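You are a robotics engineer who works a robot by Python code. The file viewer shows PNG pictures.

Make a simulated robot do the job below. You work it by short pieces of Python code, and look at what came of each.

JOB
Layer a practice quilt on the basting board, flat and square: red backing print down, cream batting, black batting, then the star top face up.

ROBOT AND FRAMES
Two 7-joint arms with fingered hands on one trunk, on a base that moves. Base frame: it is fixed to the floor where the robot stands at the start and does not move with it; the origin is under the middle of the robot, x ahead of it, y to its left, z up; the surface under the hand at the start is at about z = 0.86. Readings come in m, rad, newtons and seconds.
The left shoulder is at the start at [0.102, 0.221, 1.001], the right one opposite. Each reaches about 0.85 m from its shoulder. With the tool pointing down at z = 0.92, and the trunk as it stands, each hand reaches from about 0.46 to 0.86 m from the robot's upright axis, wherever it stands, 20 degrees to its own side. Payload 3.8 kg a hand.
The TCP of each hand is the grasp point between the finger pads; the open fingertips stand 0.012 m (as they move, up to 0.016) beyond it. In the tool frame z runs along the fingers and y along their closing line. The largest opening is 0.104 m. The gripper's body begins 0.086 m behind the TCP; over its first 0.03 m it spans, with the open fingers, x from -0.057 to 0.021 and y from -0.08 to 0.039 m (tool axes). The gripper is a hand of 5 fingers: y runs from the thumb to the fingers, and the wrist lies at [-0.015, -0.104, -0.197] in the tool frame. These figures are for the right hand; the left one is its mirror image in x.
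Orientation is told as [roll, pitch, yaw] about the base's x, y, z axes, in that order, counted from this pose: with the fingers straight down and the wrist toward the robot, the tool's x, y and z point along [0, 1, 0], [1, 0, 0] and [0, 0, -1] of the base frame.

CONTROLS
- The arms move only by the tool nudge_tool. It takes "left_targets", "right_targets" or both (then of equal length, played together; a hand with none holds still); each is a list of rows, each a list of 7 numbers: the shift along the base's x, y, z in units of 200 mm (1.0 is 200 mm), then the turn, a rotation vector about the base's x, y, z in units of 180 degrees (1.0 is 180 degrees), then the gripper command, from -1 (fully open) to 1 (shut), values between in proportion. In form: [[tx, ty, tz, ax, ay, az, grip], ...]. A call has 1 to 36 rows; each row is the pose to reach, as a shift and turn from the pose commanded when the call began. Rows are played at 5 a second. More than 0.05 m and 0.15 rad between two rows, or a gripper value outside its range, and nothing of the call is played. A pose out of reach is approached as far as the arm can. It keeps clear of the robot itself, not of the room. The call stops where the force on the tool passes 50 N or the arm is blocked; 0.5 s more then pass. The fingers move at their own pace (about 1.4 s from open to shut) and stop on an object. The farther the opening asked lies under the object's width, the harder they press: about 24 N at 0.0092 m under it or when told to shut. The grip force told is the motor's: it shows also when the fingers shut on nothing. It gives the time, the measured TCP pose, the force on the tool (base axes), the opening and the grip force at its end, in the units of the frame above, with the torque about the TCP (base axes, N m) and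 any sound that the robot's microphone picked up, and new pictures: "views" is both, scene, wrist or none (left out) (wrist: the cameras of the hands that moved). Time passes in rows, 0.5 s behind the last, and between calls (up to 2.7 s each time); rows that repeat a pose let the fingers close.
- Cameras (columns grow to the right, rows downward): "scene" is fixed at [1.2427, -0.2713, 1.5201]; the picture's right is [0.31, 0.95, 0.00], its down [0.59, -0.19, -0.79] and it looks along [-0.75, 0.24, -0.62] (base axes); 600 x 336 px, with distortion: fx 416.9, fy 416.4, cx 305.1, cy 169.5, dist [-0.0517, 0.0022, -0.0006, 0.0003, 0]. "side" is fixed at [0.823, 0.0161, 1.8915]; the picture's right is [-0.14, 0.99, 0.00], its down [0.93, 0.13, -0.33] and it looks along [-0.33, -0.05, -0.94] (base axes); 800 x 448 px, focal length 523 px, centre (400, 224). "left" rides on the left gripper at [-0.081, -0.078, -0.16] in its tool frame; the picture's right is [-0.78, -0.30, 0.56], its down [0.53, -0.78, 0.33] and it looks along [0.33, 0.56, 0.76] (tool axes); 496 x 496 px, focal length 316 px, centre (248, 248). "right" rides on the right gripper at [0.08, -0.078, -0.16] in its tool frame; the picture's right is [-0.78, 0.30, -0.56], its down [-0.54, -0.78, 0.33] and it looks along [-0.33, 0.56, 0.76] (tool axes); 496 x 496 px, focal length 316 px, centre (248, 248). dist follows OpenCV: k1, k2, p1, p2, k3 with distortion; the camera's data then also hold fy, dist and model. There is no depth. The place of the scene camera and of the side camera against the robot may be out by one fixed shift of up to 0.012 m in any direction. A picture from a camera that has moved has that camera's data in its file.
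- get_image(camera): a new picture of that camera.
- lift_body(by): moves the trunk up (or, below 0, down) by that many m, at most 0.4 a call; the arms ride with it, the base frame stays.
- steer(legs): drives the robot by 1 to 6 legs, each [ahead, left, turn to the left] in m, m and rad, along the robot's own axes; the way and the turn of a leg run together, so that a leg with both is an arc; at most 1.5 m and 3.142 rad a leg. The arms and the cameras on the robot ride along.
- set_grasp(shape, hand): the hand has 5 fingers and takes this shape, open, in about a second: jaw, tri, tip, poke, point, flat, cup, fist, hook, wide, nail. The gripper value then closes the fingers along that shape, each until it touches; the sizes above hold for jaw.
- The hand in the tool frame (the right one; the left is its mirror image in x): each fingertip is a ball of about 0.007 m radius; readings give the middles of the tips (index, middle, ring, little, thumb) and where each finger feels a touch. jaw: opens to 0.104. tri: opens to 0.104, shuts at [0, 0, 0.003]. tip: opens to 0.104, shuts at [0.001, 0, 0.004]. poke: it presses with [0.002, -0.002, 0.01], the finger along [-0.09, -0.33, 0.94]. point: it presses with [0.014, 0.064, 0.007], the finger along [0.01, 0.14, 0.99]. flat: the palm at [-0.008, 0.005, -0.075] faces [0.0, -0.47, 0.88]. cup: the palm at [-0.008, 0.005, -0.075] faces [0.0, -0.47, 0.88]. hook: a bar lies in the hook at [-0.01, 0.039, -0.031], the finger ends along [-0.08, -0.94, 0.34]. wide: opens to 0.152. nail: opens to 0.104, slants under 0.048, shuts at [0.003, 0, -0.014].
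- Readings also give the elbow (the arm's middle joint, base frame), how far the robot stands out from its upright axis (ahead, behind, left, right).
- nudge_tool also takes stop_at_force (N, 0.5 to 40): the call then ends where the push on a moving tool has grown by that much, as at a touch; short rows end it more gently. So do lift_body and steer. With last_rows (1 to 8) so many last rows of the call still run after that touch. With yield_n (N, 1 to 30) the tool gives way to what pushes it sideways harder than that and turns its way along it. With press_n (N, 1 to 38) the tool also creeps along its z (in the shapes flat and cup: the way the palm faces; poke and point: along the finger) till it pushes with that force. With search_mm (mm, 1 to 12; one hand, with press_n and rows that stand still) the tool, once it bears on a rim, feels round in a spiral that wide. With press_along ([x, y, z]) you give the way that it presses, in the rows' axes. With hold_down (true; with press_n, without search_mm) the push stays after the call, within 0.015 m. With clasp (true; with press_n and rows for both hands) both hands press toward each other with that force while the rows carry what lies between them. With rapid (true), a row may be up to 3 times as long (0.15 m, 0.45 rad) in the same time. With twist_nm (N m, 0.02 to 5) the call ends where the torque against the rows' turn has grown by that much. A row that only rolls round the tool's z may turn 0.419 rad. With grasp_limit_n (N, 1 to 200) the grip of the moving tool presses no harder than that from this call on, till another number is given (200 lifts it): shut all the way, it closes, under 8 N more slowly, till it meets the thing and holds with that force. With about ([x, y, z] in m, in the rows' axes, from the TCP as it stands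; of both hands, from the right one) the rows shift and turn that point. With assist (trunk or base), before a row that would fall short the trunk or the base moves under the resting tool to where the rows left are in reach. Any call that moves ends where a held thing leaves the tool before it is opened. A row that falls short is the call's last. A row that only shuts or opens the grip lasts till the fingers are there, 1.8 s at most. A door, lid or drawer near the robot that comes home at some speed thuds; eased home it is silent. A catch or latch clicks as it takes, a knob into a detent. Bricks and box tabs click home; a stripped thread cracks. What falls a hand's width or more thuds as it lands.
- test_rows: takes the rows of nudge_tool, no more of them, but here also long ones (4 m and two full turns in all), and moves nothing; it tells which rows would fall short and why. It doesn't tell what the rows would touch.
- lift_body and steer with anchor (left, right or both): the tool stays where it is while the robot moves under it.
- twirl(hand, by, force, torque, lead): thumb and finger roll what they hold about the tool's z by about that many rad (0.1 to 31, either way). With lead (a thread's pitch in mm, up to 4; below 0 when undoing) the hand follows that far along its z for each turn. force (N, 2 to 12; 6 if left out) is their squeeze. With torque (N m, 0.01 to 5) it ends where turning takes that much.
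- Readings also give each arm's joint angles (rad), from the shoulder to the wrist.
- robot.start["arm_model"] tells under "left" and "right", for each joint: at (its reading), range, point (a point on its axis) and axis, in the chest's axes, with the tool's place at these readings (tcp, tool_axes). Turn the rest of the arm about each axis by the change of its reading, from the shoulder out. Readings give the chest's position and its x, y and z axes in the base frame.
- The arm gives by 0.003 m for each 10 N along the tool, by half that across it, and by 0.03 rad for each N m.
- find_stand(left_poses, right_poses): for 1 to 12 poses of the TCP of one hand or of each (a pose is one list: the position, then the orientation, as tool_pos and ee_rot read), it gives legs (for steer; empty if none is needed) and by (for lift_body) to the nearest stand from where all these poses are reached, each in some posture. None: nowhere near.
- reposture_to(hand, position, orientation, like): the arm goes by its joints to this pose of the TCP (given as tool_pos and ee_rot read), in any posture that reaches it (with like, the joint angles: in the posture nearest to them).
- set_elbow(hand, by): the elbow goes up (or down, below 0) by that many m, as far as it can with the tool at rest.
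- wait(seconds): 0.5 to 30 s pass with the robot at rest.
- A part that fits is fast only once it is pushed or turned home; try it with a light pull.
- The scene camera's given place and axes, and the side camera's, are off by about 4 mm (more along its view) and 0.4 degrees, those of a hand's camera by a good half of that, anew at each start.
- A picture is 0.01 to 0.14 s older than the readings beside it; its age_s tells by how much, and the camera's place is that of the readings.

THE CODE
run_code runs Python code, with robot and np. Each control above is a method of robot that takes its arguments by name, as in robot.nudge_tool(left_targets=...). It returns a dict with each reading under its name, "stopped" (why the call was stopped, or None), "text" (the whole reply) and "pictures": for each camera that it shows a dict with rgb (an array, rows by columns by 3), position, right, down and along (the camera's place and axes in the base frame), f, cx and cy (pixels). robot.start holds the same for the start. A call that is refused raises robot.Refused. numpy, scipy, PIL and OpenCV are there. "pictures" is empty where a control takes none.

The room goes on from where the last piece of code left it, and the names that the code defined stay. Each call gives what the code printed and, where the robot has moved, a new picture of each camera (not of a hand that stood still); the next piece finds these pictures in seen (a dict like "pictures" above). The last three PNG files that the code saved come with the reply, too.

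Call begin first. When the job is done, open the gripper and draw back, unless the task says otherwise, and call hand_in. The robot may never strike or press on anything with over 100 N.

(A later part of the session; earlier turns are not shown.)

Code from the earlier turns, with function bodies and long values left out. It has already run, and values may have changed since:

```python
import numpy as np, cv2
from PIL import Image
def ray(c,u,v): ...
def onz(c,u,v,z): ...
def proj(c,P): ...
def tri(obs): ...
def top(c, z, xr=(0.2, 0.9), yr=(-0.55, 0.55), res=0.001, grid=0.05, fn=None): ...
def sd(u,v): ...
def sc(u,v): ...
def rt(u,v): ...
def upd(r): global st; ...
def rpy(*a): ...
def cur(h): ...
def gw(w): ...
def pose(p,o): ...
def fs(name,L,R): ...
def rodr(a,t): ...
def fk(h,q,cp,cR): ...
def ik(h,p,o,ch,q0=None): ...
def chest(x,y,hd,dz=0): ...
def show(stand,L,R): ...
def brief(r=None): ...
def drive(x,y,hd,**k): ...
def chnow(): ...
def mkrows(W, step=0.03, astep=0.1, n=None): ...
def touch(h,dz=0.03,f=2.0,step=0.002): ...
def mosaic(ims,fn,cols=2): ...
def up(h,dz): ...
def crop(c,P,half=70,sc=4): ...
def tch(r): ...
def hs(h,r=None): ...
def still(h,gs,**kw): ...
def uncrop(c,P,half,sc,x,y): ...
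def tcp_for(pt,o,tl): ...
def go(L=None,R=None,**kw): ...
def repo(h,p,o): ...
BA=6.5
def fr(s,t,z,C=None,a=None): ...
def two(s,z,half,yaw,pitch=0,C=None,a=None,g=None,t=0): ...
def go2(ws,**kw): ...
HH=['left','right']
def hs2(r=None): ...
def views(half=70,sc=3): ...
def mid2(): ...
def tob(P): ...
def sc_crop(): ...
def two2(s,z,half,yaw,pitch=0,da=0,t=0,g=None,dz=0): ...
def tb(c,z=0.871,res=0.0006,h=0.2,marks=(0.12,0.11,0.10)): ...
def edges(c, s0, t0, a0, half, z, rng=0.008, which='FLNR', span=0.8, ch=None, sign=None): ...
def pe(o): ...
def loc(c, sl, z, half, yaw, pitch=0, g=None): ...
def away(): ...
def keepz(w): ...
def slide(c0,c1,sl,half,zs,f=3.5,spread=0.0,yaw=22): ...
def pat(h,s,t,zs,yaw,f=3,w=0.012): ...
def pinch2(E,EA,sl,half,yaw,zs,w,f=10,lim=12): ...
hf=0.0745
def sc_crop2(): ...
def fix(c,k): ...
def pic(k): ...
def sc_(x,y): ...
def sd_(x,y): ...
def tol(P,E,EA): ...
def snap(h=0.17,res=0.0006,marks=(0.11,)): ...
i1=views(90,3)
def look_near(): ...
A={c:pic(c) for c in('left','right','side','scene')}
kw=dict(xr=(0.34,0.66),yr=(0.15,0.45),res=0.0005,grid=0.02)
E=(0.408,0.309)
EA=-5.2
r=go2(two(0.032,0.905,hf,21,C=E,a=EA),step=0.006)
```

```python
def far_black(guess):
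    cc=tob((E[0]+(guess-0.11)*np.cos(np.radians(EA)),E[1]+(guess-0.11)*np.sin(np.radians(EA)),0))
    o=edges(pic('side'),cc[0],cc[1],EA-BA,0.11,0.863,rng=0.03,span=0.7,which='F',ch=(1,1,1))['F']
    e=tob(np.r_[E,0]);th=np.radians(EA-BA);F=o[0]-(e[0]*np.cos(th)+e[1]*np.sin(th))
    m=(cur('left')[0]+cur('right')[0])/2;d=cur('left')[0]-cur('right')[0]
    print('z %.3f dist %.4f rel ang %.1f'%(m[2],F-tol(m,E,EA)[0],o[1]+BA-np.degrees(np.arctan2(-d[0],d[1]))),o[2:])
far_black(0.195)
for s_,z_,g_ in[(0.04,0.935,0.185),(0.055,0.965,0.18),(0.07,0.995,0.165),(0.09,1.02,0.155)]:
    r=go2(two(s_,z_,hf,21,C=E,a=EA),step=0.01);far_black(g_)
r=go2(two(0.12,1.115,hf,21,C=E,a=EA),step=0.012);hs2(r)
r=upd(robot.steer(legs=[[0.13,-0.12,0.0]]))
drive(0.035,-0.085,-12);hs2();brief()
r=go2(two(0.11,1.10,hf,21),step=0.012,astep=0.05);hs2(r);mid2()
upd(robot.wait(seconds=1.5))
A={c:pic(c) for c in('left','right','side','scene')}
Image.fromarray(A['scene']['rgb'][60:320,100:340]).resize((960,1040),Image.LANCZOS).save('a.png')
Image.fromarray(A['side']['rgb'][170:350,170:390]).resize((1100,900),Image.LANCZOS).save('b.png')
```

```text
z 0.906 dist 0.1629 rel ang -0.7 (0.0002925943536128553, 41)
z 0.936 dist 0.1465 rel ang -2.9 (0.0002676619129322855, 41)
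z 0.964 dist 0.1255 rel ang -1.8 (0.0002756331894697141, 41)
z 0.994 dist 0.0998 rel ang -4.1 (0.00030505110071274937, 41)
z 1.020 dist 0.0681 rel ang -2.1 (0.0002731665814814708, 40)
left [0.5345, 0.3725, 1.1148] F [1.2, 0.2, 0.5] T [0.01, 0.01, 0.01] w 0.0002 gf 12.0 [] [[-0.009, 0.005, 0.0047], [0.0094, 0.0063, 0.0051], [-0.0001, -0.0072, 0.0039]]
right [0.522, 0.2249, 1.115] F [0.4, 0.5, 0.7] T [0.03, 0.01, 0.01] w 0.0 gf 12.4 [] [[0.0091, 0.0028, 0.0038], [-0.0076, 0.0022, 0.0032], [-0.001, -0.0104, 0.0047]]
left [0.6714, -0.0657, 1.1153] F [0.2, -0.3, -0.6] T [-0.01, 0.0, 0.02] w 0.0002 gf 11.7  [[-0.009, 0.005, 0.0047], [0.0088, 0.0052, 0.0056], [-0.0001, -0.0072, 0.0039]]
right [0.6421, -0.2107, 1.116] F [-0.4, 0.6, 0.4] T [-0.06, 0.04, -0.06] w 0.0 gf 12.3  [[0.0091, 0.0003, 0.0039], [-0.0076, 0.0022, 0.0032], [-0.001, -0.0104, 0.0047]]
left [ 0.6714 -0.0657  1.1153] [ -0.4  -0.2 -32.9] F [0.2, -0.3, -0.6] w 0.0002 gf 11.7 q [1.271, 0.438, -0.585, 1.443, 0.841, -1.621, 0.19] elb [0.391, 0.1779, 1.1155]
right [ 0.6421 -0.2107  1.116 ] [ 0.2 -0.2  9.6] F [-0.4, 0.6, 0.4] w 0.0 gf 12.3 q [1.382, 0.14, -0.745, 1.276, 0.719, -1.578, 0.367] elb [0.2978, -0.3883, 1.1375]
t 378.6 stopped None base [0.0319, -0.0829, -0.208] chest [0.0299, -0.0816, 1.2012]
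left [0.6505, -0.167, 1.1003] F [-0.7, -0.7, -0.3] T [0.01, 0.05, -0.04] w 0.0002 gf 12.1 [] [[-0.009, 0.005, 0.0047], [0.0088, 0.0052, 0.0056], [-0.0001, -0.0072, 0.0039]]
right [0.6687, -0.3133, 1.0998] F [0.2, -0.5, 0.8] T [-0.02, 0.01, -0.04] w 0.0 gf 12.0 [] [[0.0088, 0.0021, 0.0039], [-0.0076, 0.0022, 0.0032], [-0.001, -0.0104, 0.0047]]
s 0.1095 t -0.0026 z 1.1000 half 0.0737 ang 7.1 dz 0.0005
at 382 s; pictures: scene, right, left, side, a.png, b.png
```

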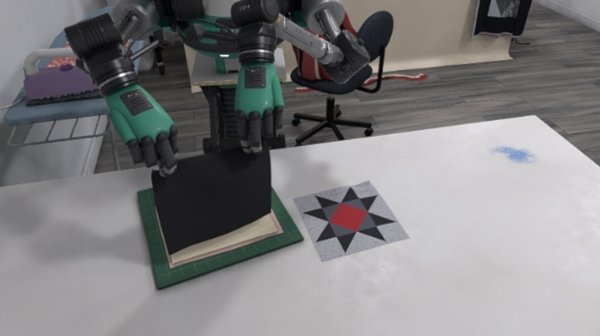

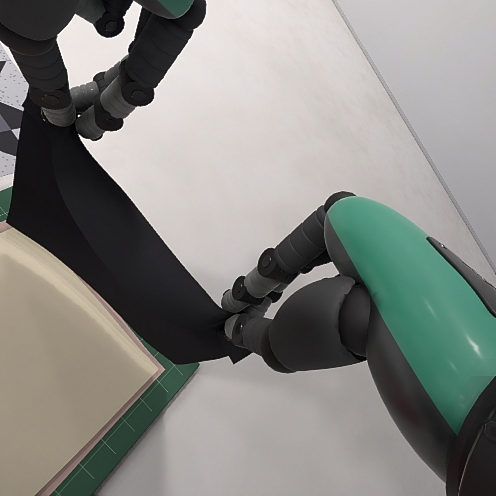

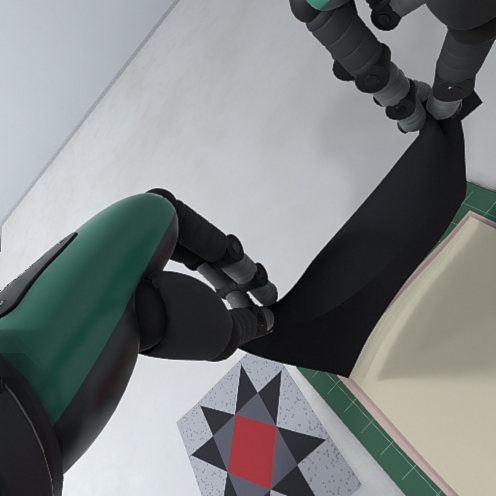

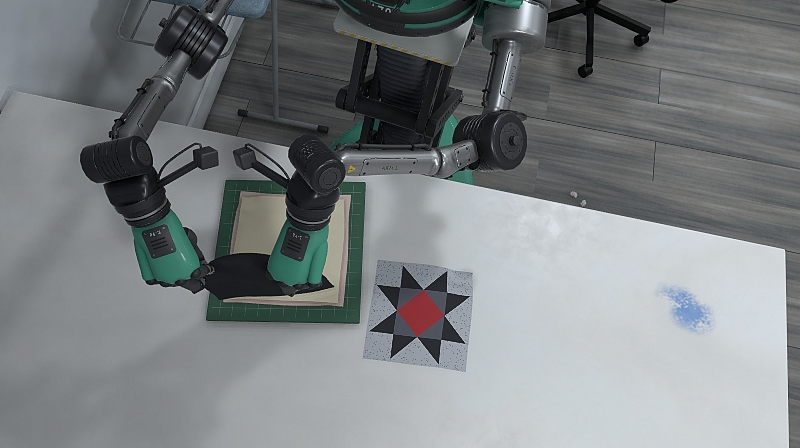

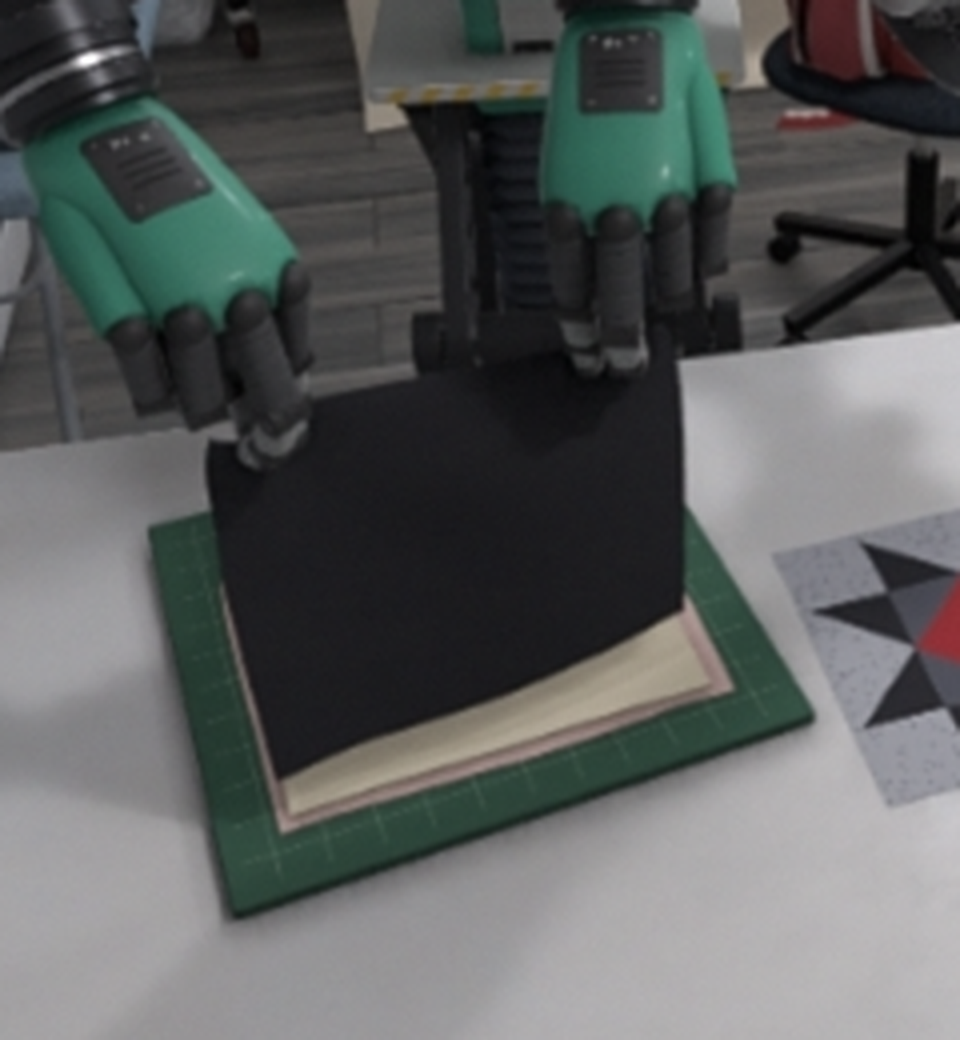

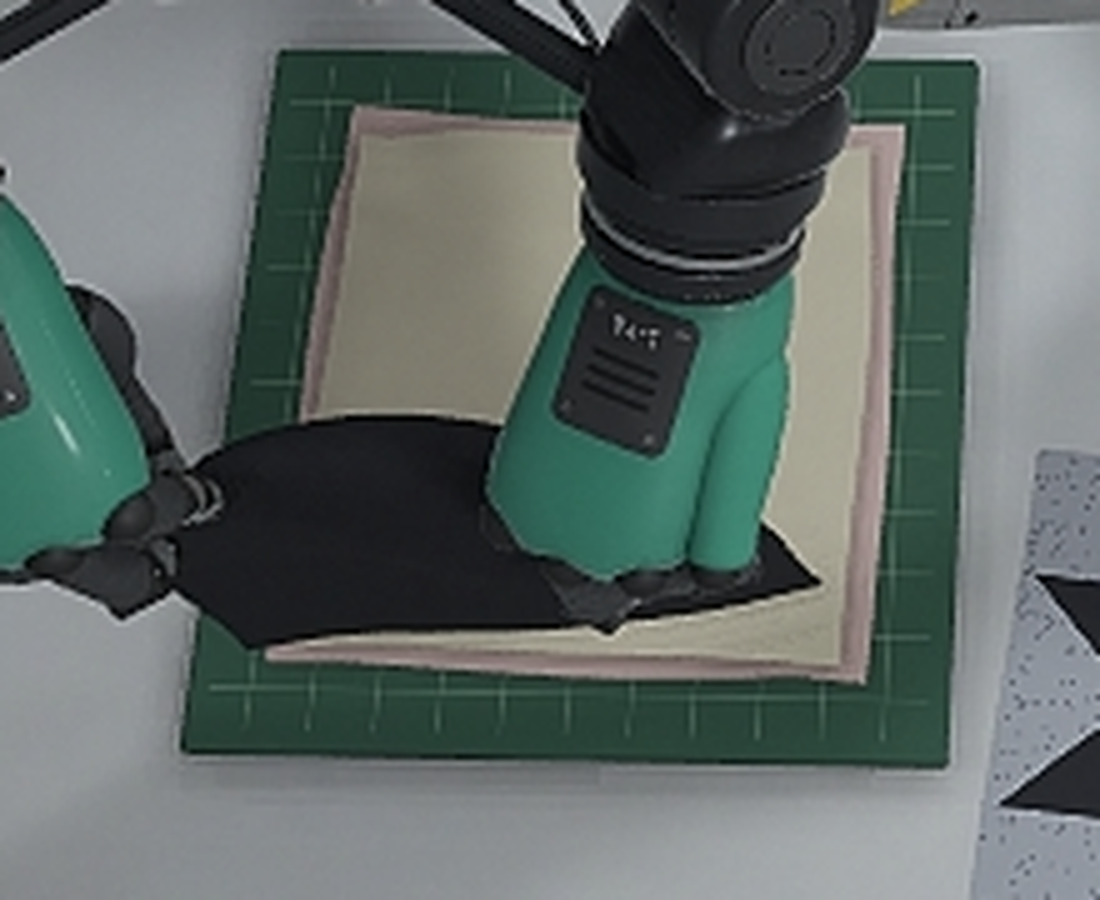

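```python
for n,o in dict(L=[sc_(685,608),sd_(822,582)],R=[sc_(279,780),sd_(250,647)],M=[sc_(500,690),sd_(540,627)]).items():
    X_,e=tri(o);print(n,tob(X_),e)
w=two2(0.105,1.10,hf-0.001,21,-15);w2=two2(0.105,1.10,hf-0.001,21,-5)
r=go2((w[0],w2[1]),step=0.01,astep=0.04);hs2(r);mid2()
upd(robot.wait(seconds=1.5))
def hang():
    global A
    A={c:pic(c) for c in('left','right','side','scene')}
    Image.fromarray(A['scene']['rgb'][60:320,100:340]).resize((960,1040),Image.LANCZOS).save('a.png')
    Image.fromarray(A['side']['rgb'][170:350,170:390]).resize((1100,900),Image.LANCZOS).save('b.png')
hang()
```

```text
L [0.0868 0.1034 0.9116] [0.0011, 0.0011]
R [ 0.1165 -0.112   0.9114] [0.0004, 0.0004]
M [ 0.1074 -0.0016  0.9158] [0.0009, 0.0009]
left [0.6477, -0.1635, 1.1007] F [-0.2, 0.4, -0.3] T [-0.02, 0.01, -0.01] w 0.0002 gf 11.8 [] [[-0.009, 0.005, 0.0047], [0.0083, 0.006, 0.0042], [-0.0001, -0.0072, 0.0039]]
right [0.665, -0.3104, 1.0994] F [-0.3, 0.7, 0.0] T [0.0, -0.02, -0.02] w 0.0 gf 12.2 [] [[0.0088, 0.0021, 0.0039], [-0.0076, 0.0022, 0.0032], [-0.001, -0.0104, 0.0047]]
s 0.1066 t 0.0010 z 1.1000 half 0.0740 ang 6.7 dz 0.0013
at 386 s; pictures: scene, right, left, side, a.png, b.png
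```

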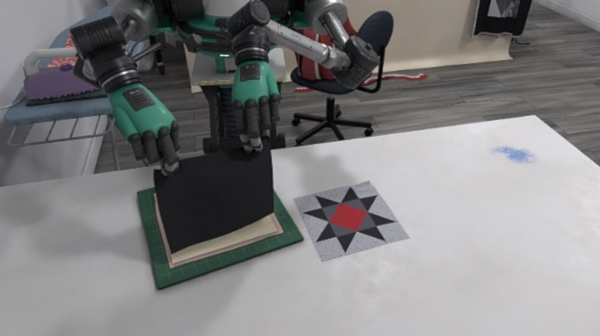

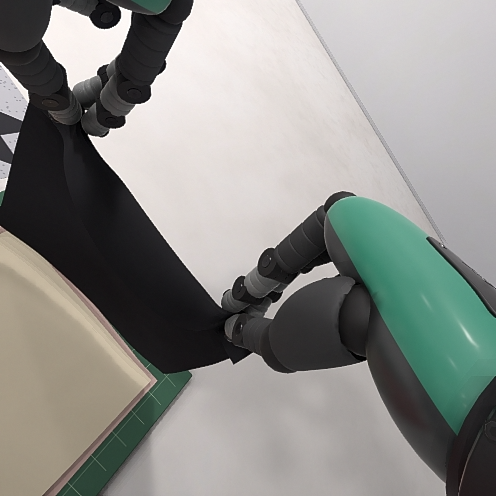

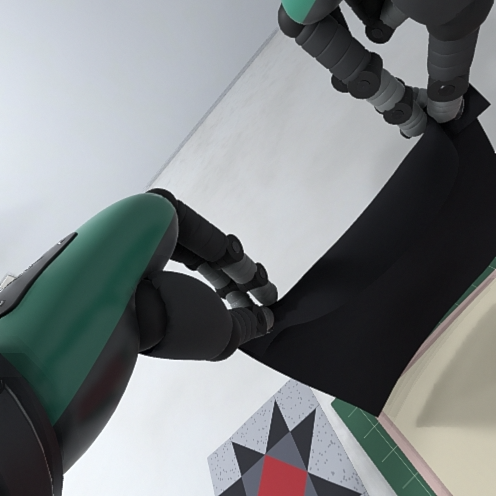

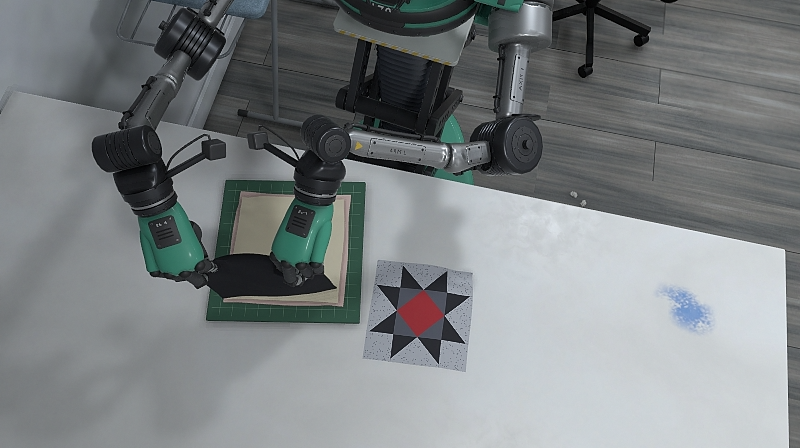

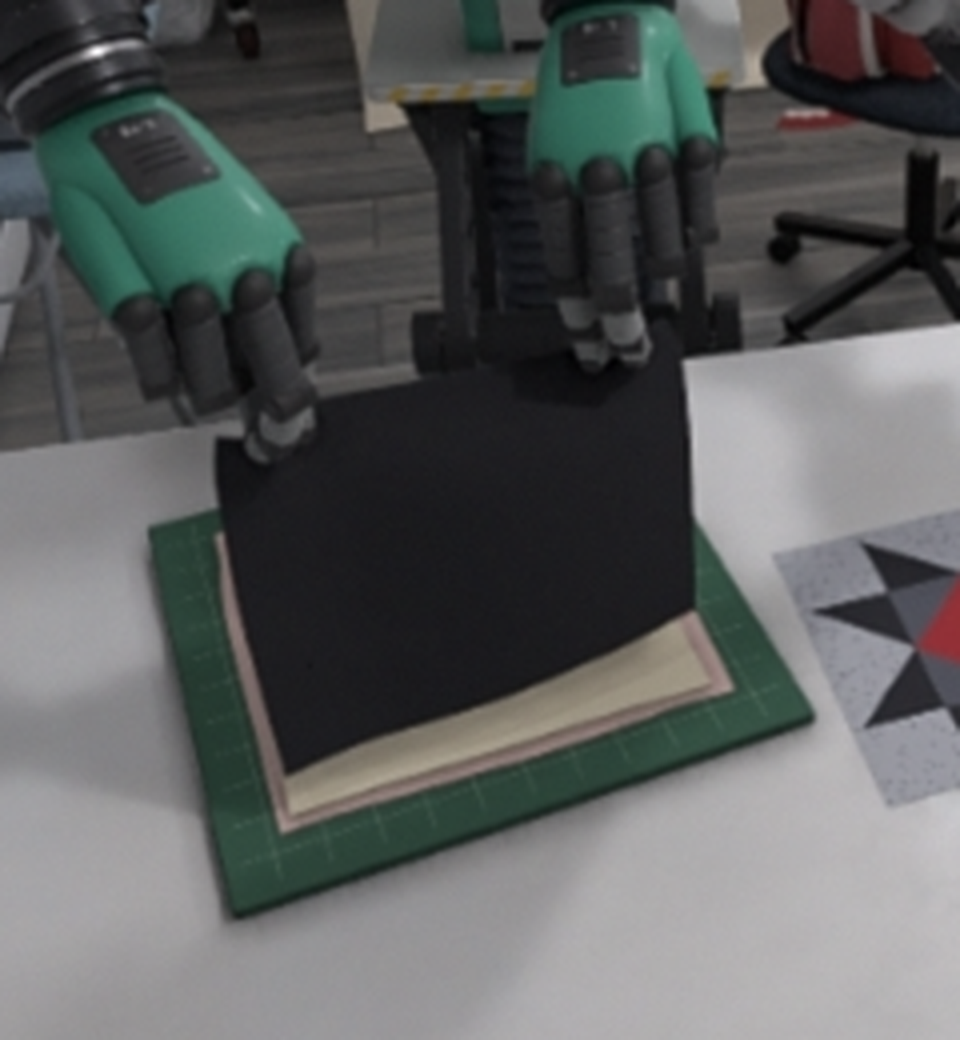

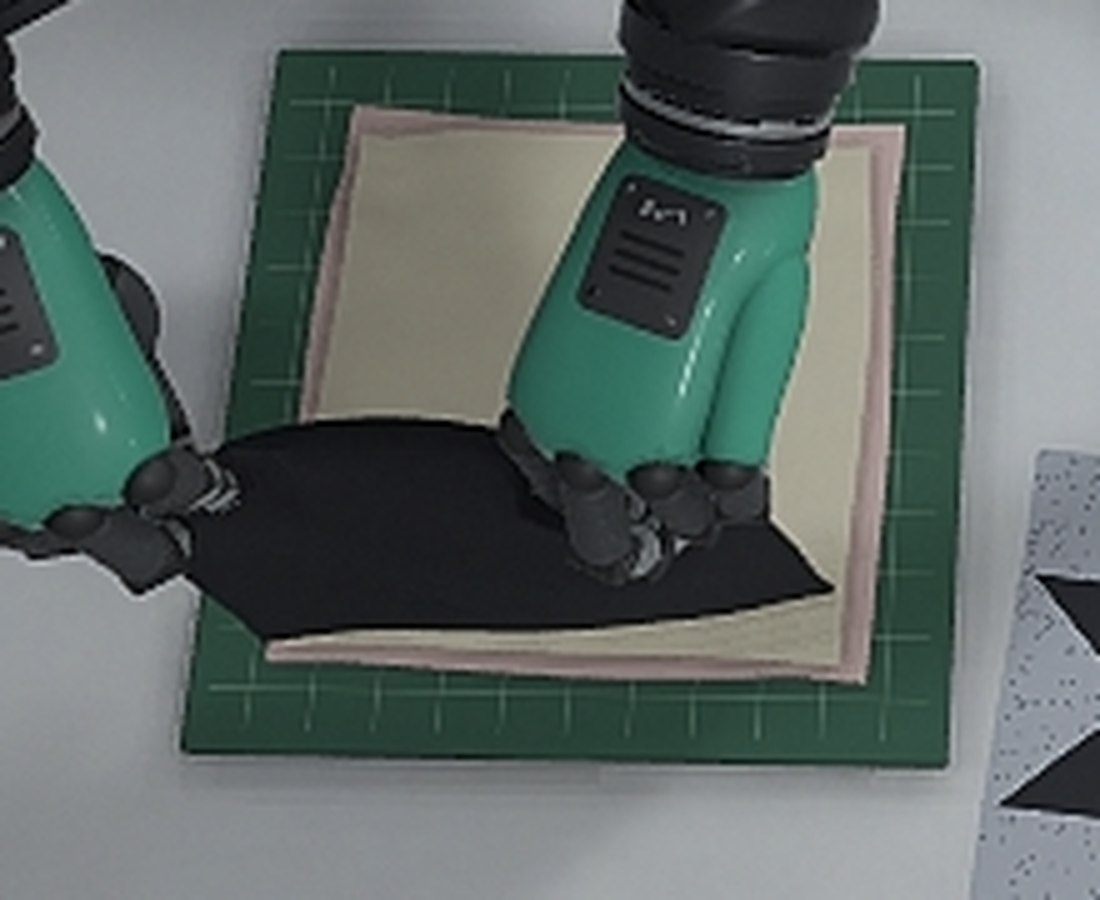

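```python
def wb(s_,z_,da,tt,pl=-15,pr=-5): return (two2(s_,z_,hf-0.0005,21,pl,da,tt)[0],two2(s_,z_,hf-0.0005,21,pr,da,tt)[1])
ds,tt=0.02,0.0
go2(wb(0.095+ds,1.088,-6,tt),step=0.004,astep=0.03);upd(robot.wait(seconds=1.5))
cb=[(0.095,1.071,-6),(0.083,1.059,-6),(0.066,1.049,-5),(0.042,1.033,-2),(0.010,1.003,1)]
go2(wb(cb[0][0]+ds,cb[0][1],cb[0][2],tt),step=0.006)
go2([wb(s_+ds,z_,a_,tt) for s_,z_,a_ in cb[1:4]],step=0.006);mid2()
ims=list(snap());mosaic(ims,'a.png',2)
```

```text
s 0.0622 t -0.0006 z 1.0312 half 0.0734 ang 4.1 dz -0.0005
at 393 s; pictures: scene, right, left, side, a.png
```

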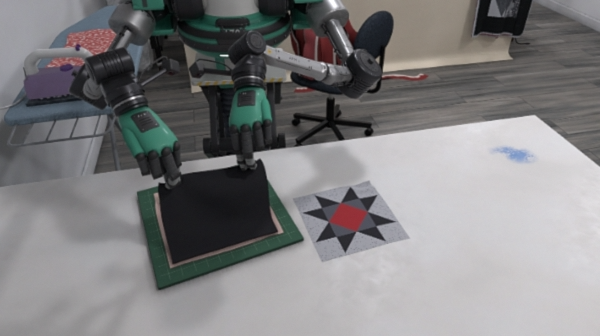

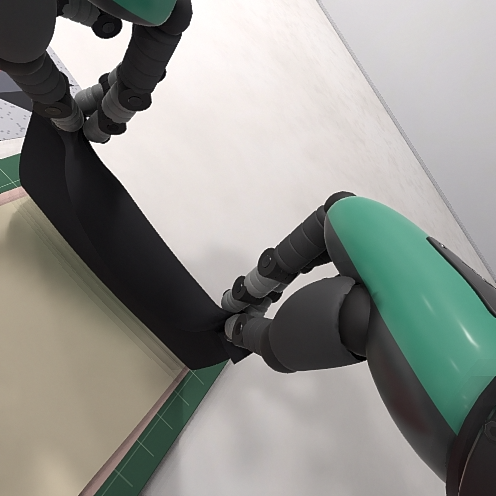

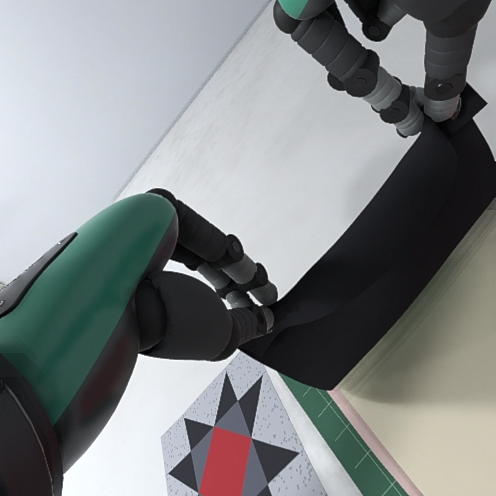

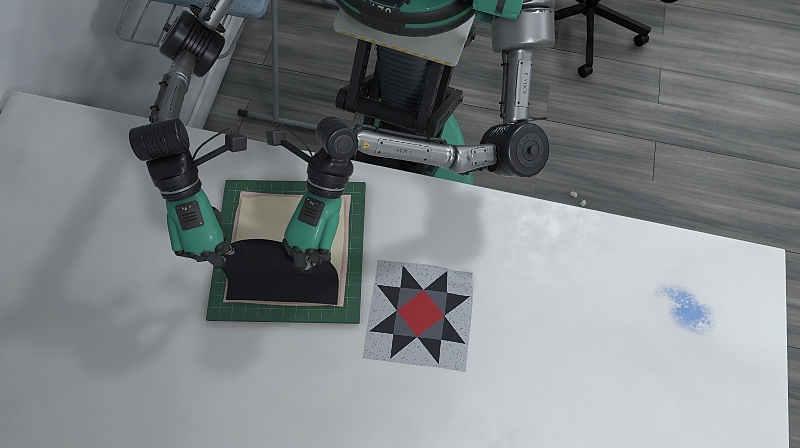

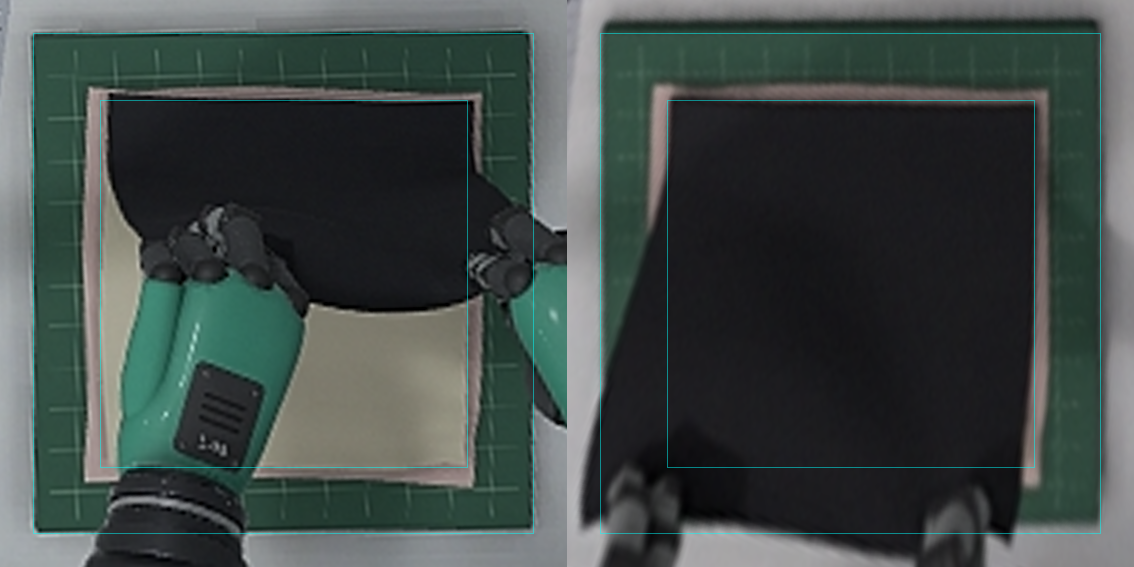

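```python
tt=0.0
go2([wb(0.016,1.005,0.5,tt,-8,-3),wb(-0.012,0.976,0.8,tt,-3,0)],step=0.006,astep=0.03);mid2()
ims=list(snap())
r=go2([wb(-0.034,0.948,0.8,tt,0,0),wb(-0.045,0.93,0.8,tt,0,0)],step=0.006);mid2();hs2(r)
ims+=list(snap());mosaic(ims,'a.png',2)
c=pic('side');pe(edges(c,0,0,0,0.11,0.877,rng=0.006,which='F',ch=(1,1,1)));pe(edges(c,0,0,0,0.118,0.871,rng=0.004,which='F',ch=(-1,0,0)))
```

```text
s -0.0133 t -0.0003 z 0.9766 half 0.0740 ang 7.1 dz -0.0033
s -0.0455 t 0.0012 z 0.9300 half 0.0740 ang 7.2 dz 0.0019
left [0.4959, -0.1805, 0.9309] F [-0.2, -0.5, 0.1] T [-0.01, 0.0, 0.03] w 0.0002 gf 11.9 [] [[-0.009, 0.005, 0.0047], [0.0088, 0.0056, 0.0051], [-0.0001, -0.0072, 0.0039]]
right [0.5145, -0.3274, 0.929] F [0.5, 0.2, 0.3] T [0.02, -0.04, 0.0] w 0.0 gf 11.9 [] [[0.0088, 0.0021, 0.0039], [-0.0076, 0.0022, 0.0032], [-0.001, -0.0104, 0.0047]]
{'F': (0.1112, -1.0, 0.0003, 41)}
{'F': (0.1166, -1.3, 0.0006, 35)}
at 400 s; pictures: scene, right, left, side, a.png
```

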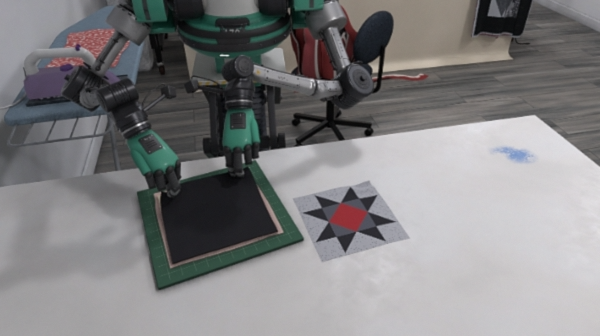

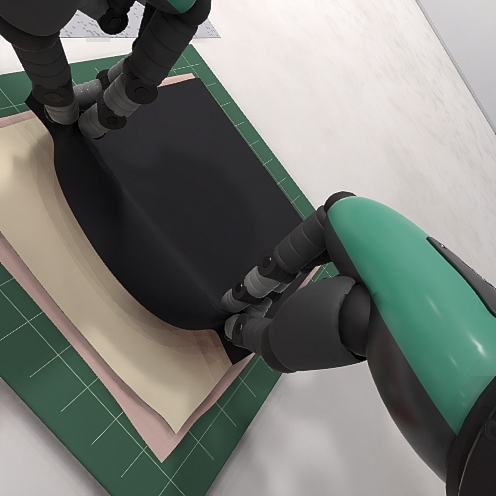

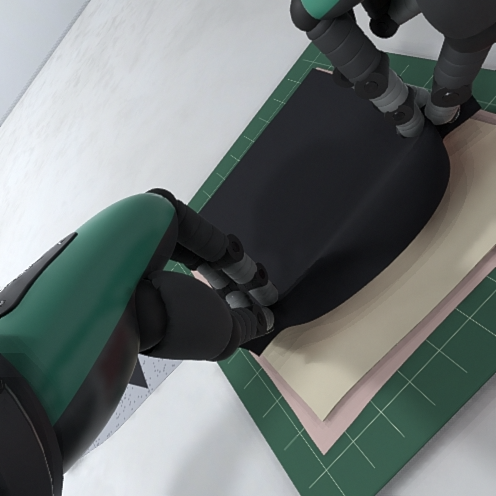

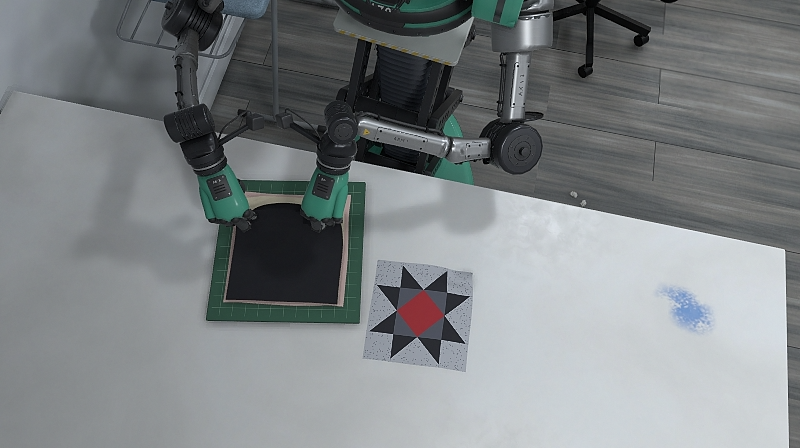

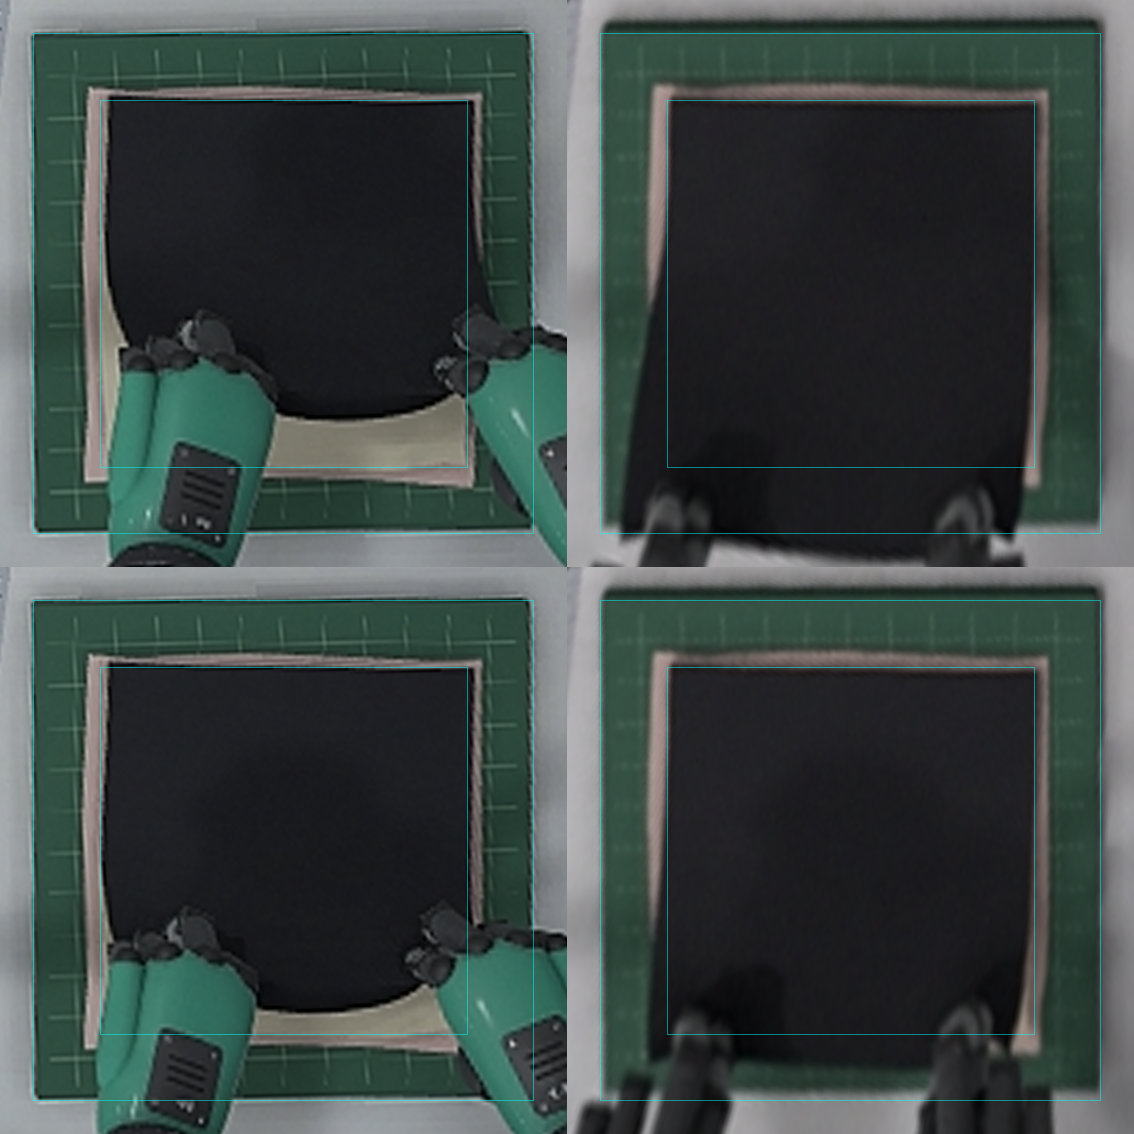

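```python
i1=[crop(pic('left'),fr(-0.09,0.08,0.875),90,3),crop(pic('right'),fr(-0.09,-0.08,0.875),90,3)]
r=go2(wb(-0.046,0.93,0.8,-0.0005,0,0),step=0.006)
r=still(HH,[gw(0.055)]*5);hs2(r)
go(L=up('left',0.04),R=up('right',0.04),step=0.01)
A=look_near();mosaic(i1,'c.png')
```

```text
left [0.495, -0.183, 0.9302] F [1.0, -0.5, 0.1] T [0.01, -0.02, 0.0] w 0.0552 gf 0.1 [] [[-0.0093, 0.0353, 0.0031], [0.0084, 0.035, 0.0048], [-0.0001, -0.036, 0.0027]]
right [0.5161, -0.3276, 0.9295] F [-0.4, 0.2, -0.4] T [0.01, 0.02, -0.01] w 0.0542 gf 0.0 [] [[0.0086, 0.0355, 0.0043], [-0.0086, 0.0343, 0.0044], [0.0008, -0.0347, 0.0034]]
at 406 s; pictures: scene, right, left, side, a.png, b.png, c.png
```

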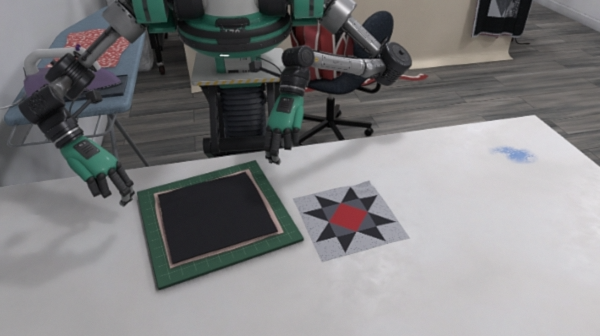

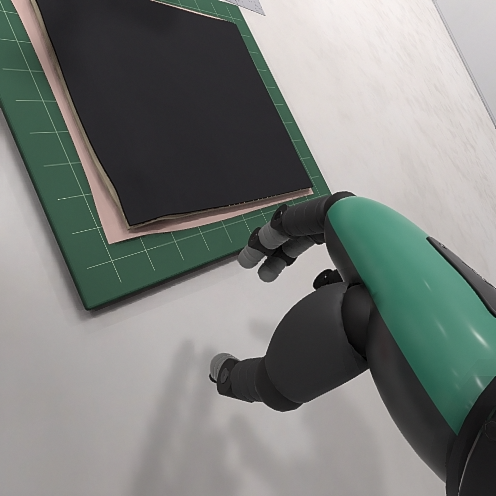

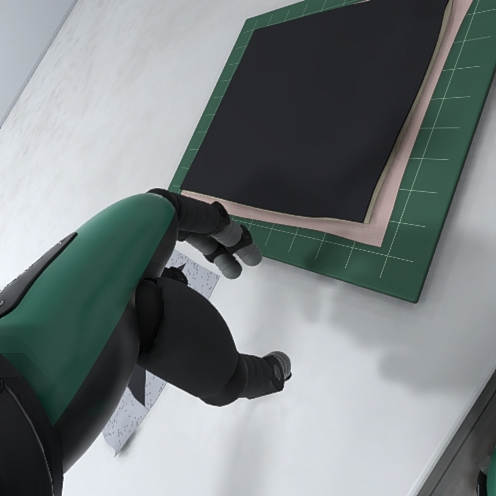

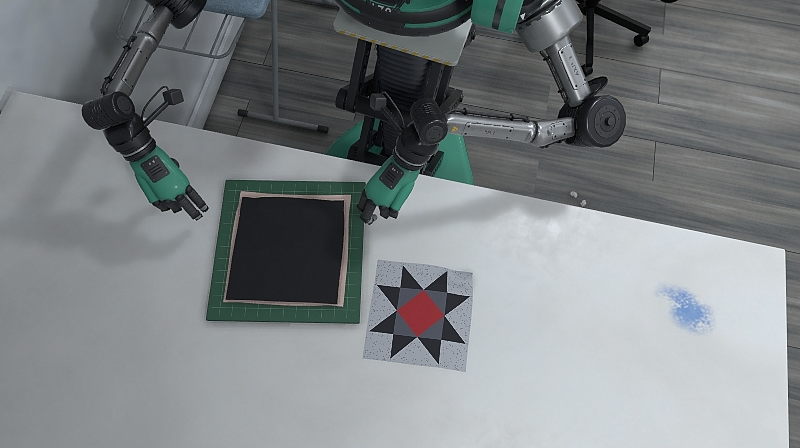

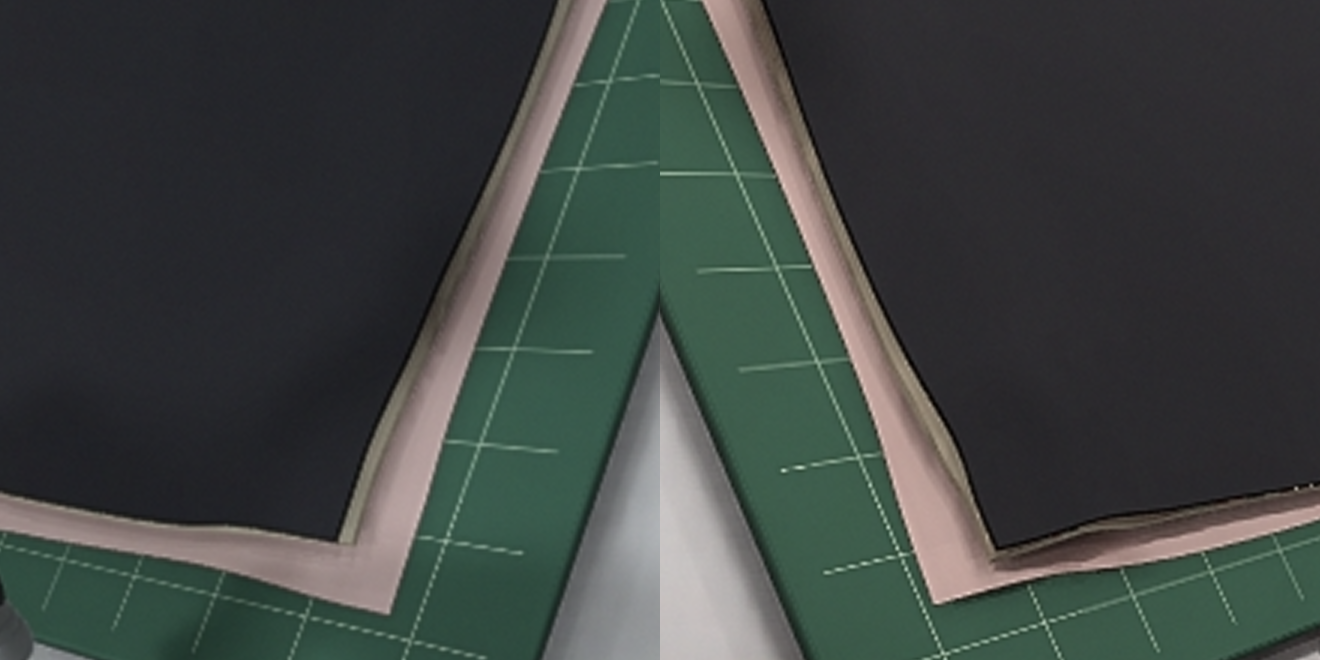

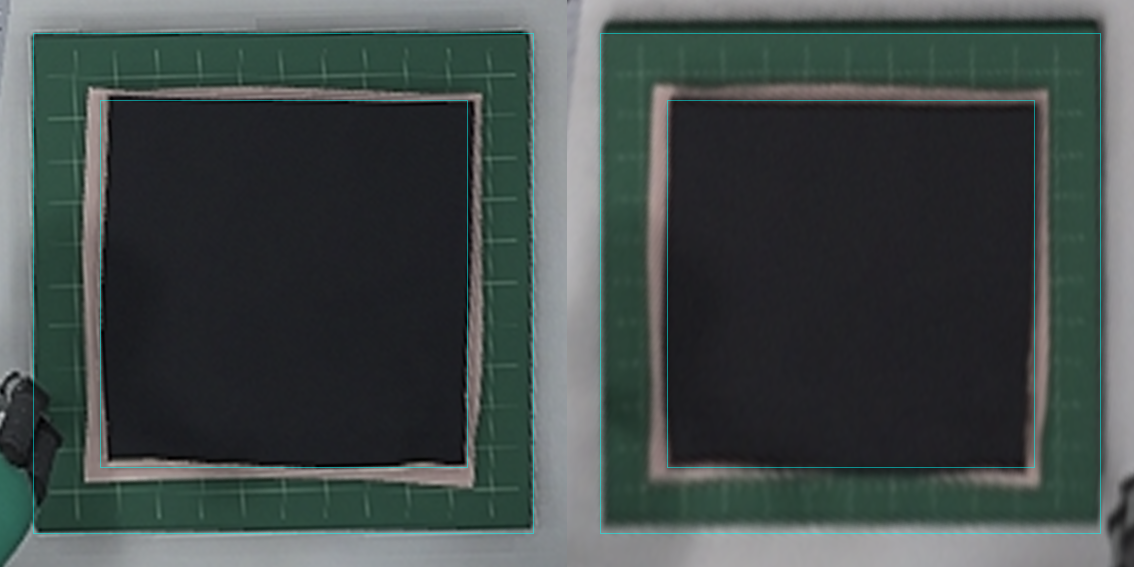

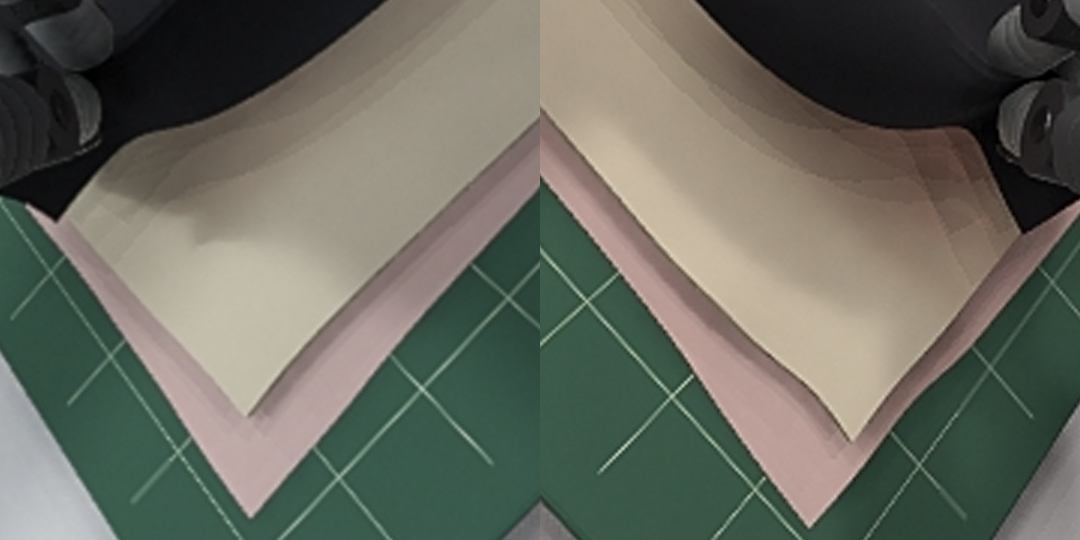

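```python
go(L=((0.54,-0.06,1.0),rpy(0,0,-32),gw(0.03)),R=((0.50,-0.36,1.0),rpy(0,0,20),gw(0.03)))
go(R=((0.53,-0.25,1.0),rpy(0,0,18)))
drive(0.03,0.03,-3)
E=(0.548,0.031);EA=0.5
go2(two(0.0,0.94,0.076,26,C=E,a=EA,g=gw(0.03)));brief()
A={c:pic(c) for c in('left','right','side','scene')}
kw=dict(xr=(0.48,0.78),yr=(-0.12,0.18),res=0.0005,grid=0.02)
mosaic([top(A[c],0.861,**kw) for c in('left','right')],'a.png')
```

```text
left [0.5468 0.1086 0.9407] [ -0.1  -0.1 -25.4] F [-0.3, 0.3, 0.3] w 0.0282 gf 0.1 q [0.796, 0.688, -0.749, 1.974, 0.719, -1.372, 0.489] elb [0.2594, 0.4064, 1.0332]
right [ 0.5481 -0.0449  0.94  ] [ 0.1  0.2 26.4] F [0.2, 0.7, 0.1] w 0.0286 gf 0.0 q [0.831, 0.478, -0.761, 1.857, 0.665, -1.415, 0.368] elb [0.2449, -0.3225, 1.012]
t 412.6 stopped None base [0.0349, 0.0299, -0.052] chest [0.0287, 0.0288, 1.2013]
at 413 s; pictures: scene, right, left, side, a.png
```

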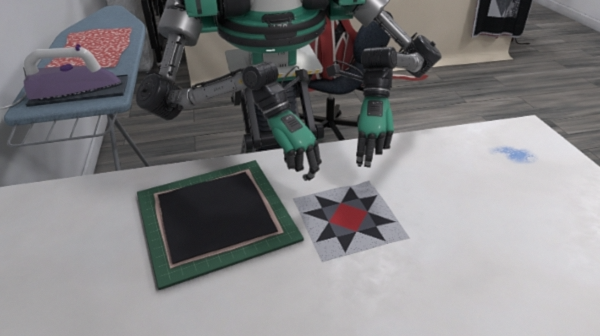

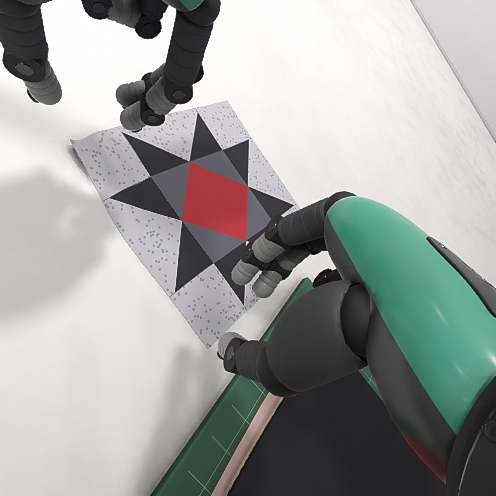

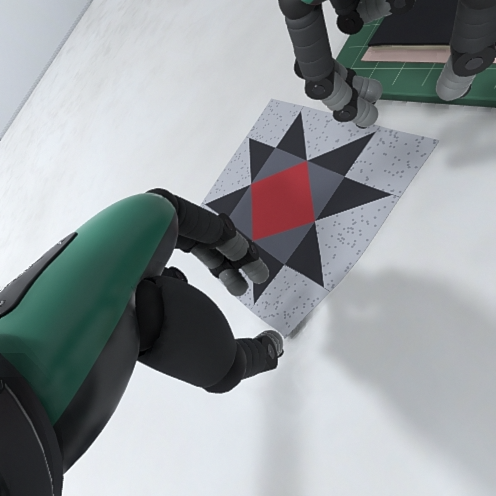

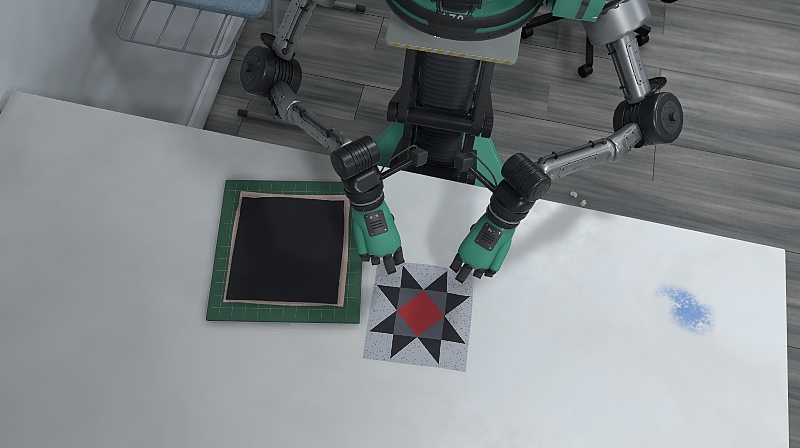

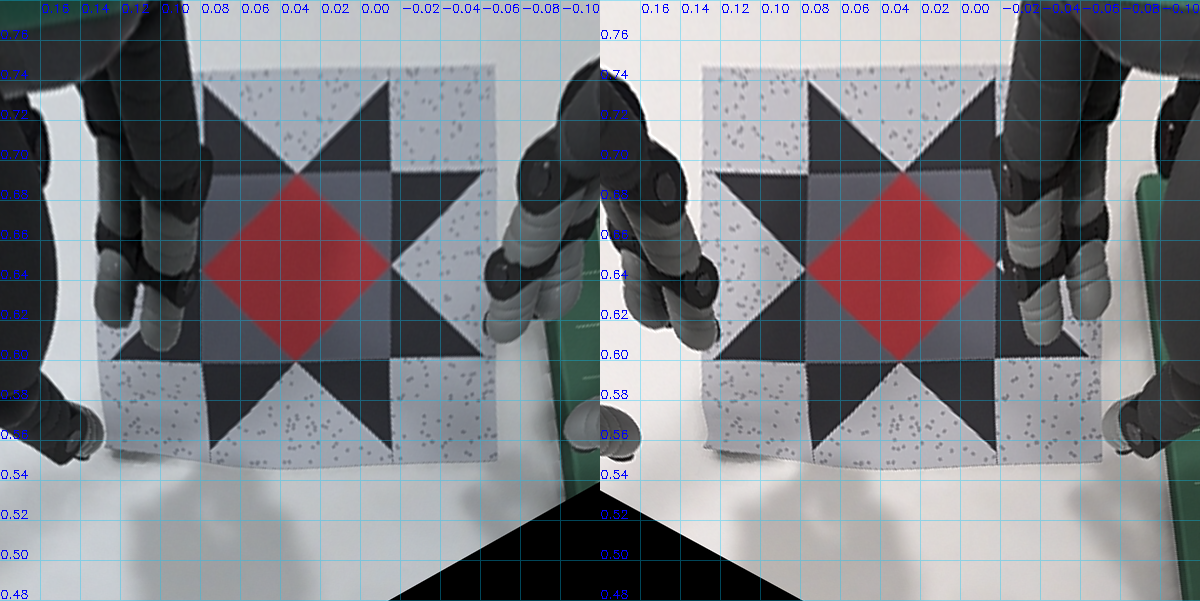

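```python
E=(0.5505,0.030);EA=0.0
pinch2(E,EA,0.031,0.0715,26,0.861,0.03)
hf=0.066
r=go2(two(0.031,0.903,hf,26,C=E,a=EA),step=0.006);hs2(r)
```

```text
left [0.5816, 0.0994, 0.8728] F [-0.1, 1.9, 10.2] T [0.03, 0.1, 0.05] w 0.0311 gf 0.1 ['left_touch: [-, -, -, -, [-0.0034, -0.0255, 0.0121]]'] [[-0.0098, 0.0222, 0.0039], [0.0092, 0.0216, 0.0044], [-0.0001, -0.0234, 0.0037]]
right [0.5814, -0.0398, 0.8715] F [-0.7, -1.4, 9.2] T [-0.06, 0.17, 0.0] w 0.0321 gf 5.8 ['left_touch: [-, -, -, -, [-0.0034, -0.0255, 0.0121]]'] [[0.0083, 0.0216, 0.0035], [-0.0085, 0.0217, 0.0035], [0.0003, -0.0226, 0.0024]]
left [0.5805, 0.099, 0.8732] F [-1.3, -2.0, 10.2] T [0.04, 0.01, -0.01] w 0.0002 gf 11.5 ['left_touch: [-, -, -, -, [-0.0034, -0.015, 0.0123]]'] [[-0.0089, 0.0035, 0.0035], [0.0095, 0.0032, 0.0052], [0.0001, -0.0102, 0.0041]]
right [0.5813, -0.039, 0.872] F [2.0, 1.0, 10.8] T [0.1, -0.06, -0.03] w 0.0081 gf 12.0 ['left_touch: [-, -, -, -, [-0.0034, -0.015, 0.0123]]'] [[0.0084, 0.0103, 0.0034], [-0.0084, 0.0077, 0.0029], [0.0018, -0.0032, 0.0005]]
left [0.5833 0.1022 0.8934] [ -0.2   0.5 -26.4] F [-0.1, 0.5, 0.0] w 0.0002 gf 11.7 q [0.799, 0.602, -0.792, 1.77, 0.684, -1.253, 0.394] elb [0.2667, 0.3835, 1.0209]
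right [ 0.5806 -0.0398  0.8939] [-0.1  0.9 25.8] F [0.6, 1.3, 0.1] w 0.0037 gf 11.9 q [0.827, 0.407, -0.799, 1.66, 0.618, -1.293, 0.307] elb [0.2548, -0.2983, 1.0084]
t 421.0 stopped None base [0.0349, 0.0299, -0.052] chest [0.0284, 0.0294, 1.2012]
Traceback (most recent call last):
  File "code68", line 3, in <module>
    pinch2(E,EA,0.031,0.0715,26,0.861,0.03)
    ~~~~~~^^^^^^^^^^^^^^^^^^^^^^^^^^^^^^^^^
  File "code51", line 9, in pinch2
    r=go2(two(sl,zs+0.04,half-0.0025,yaw,C=E,a=EA),step=0.006);hs2(r)
  File "code36", line 12, in go2
    return go(L=[w[0] for w in ws],R=[w[1] for w in ws],**kw)
  File "code31", line 14, in go
    brief();raise RuntimeError(h+' fell short')
            ^^^^^^^^^^^^^^^^^^^^^^^^^^^^^^^^^^^
RuntimeError: left fell short
at 421 s; pictures: scene, right, left, side
```

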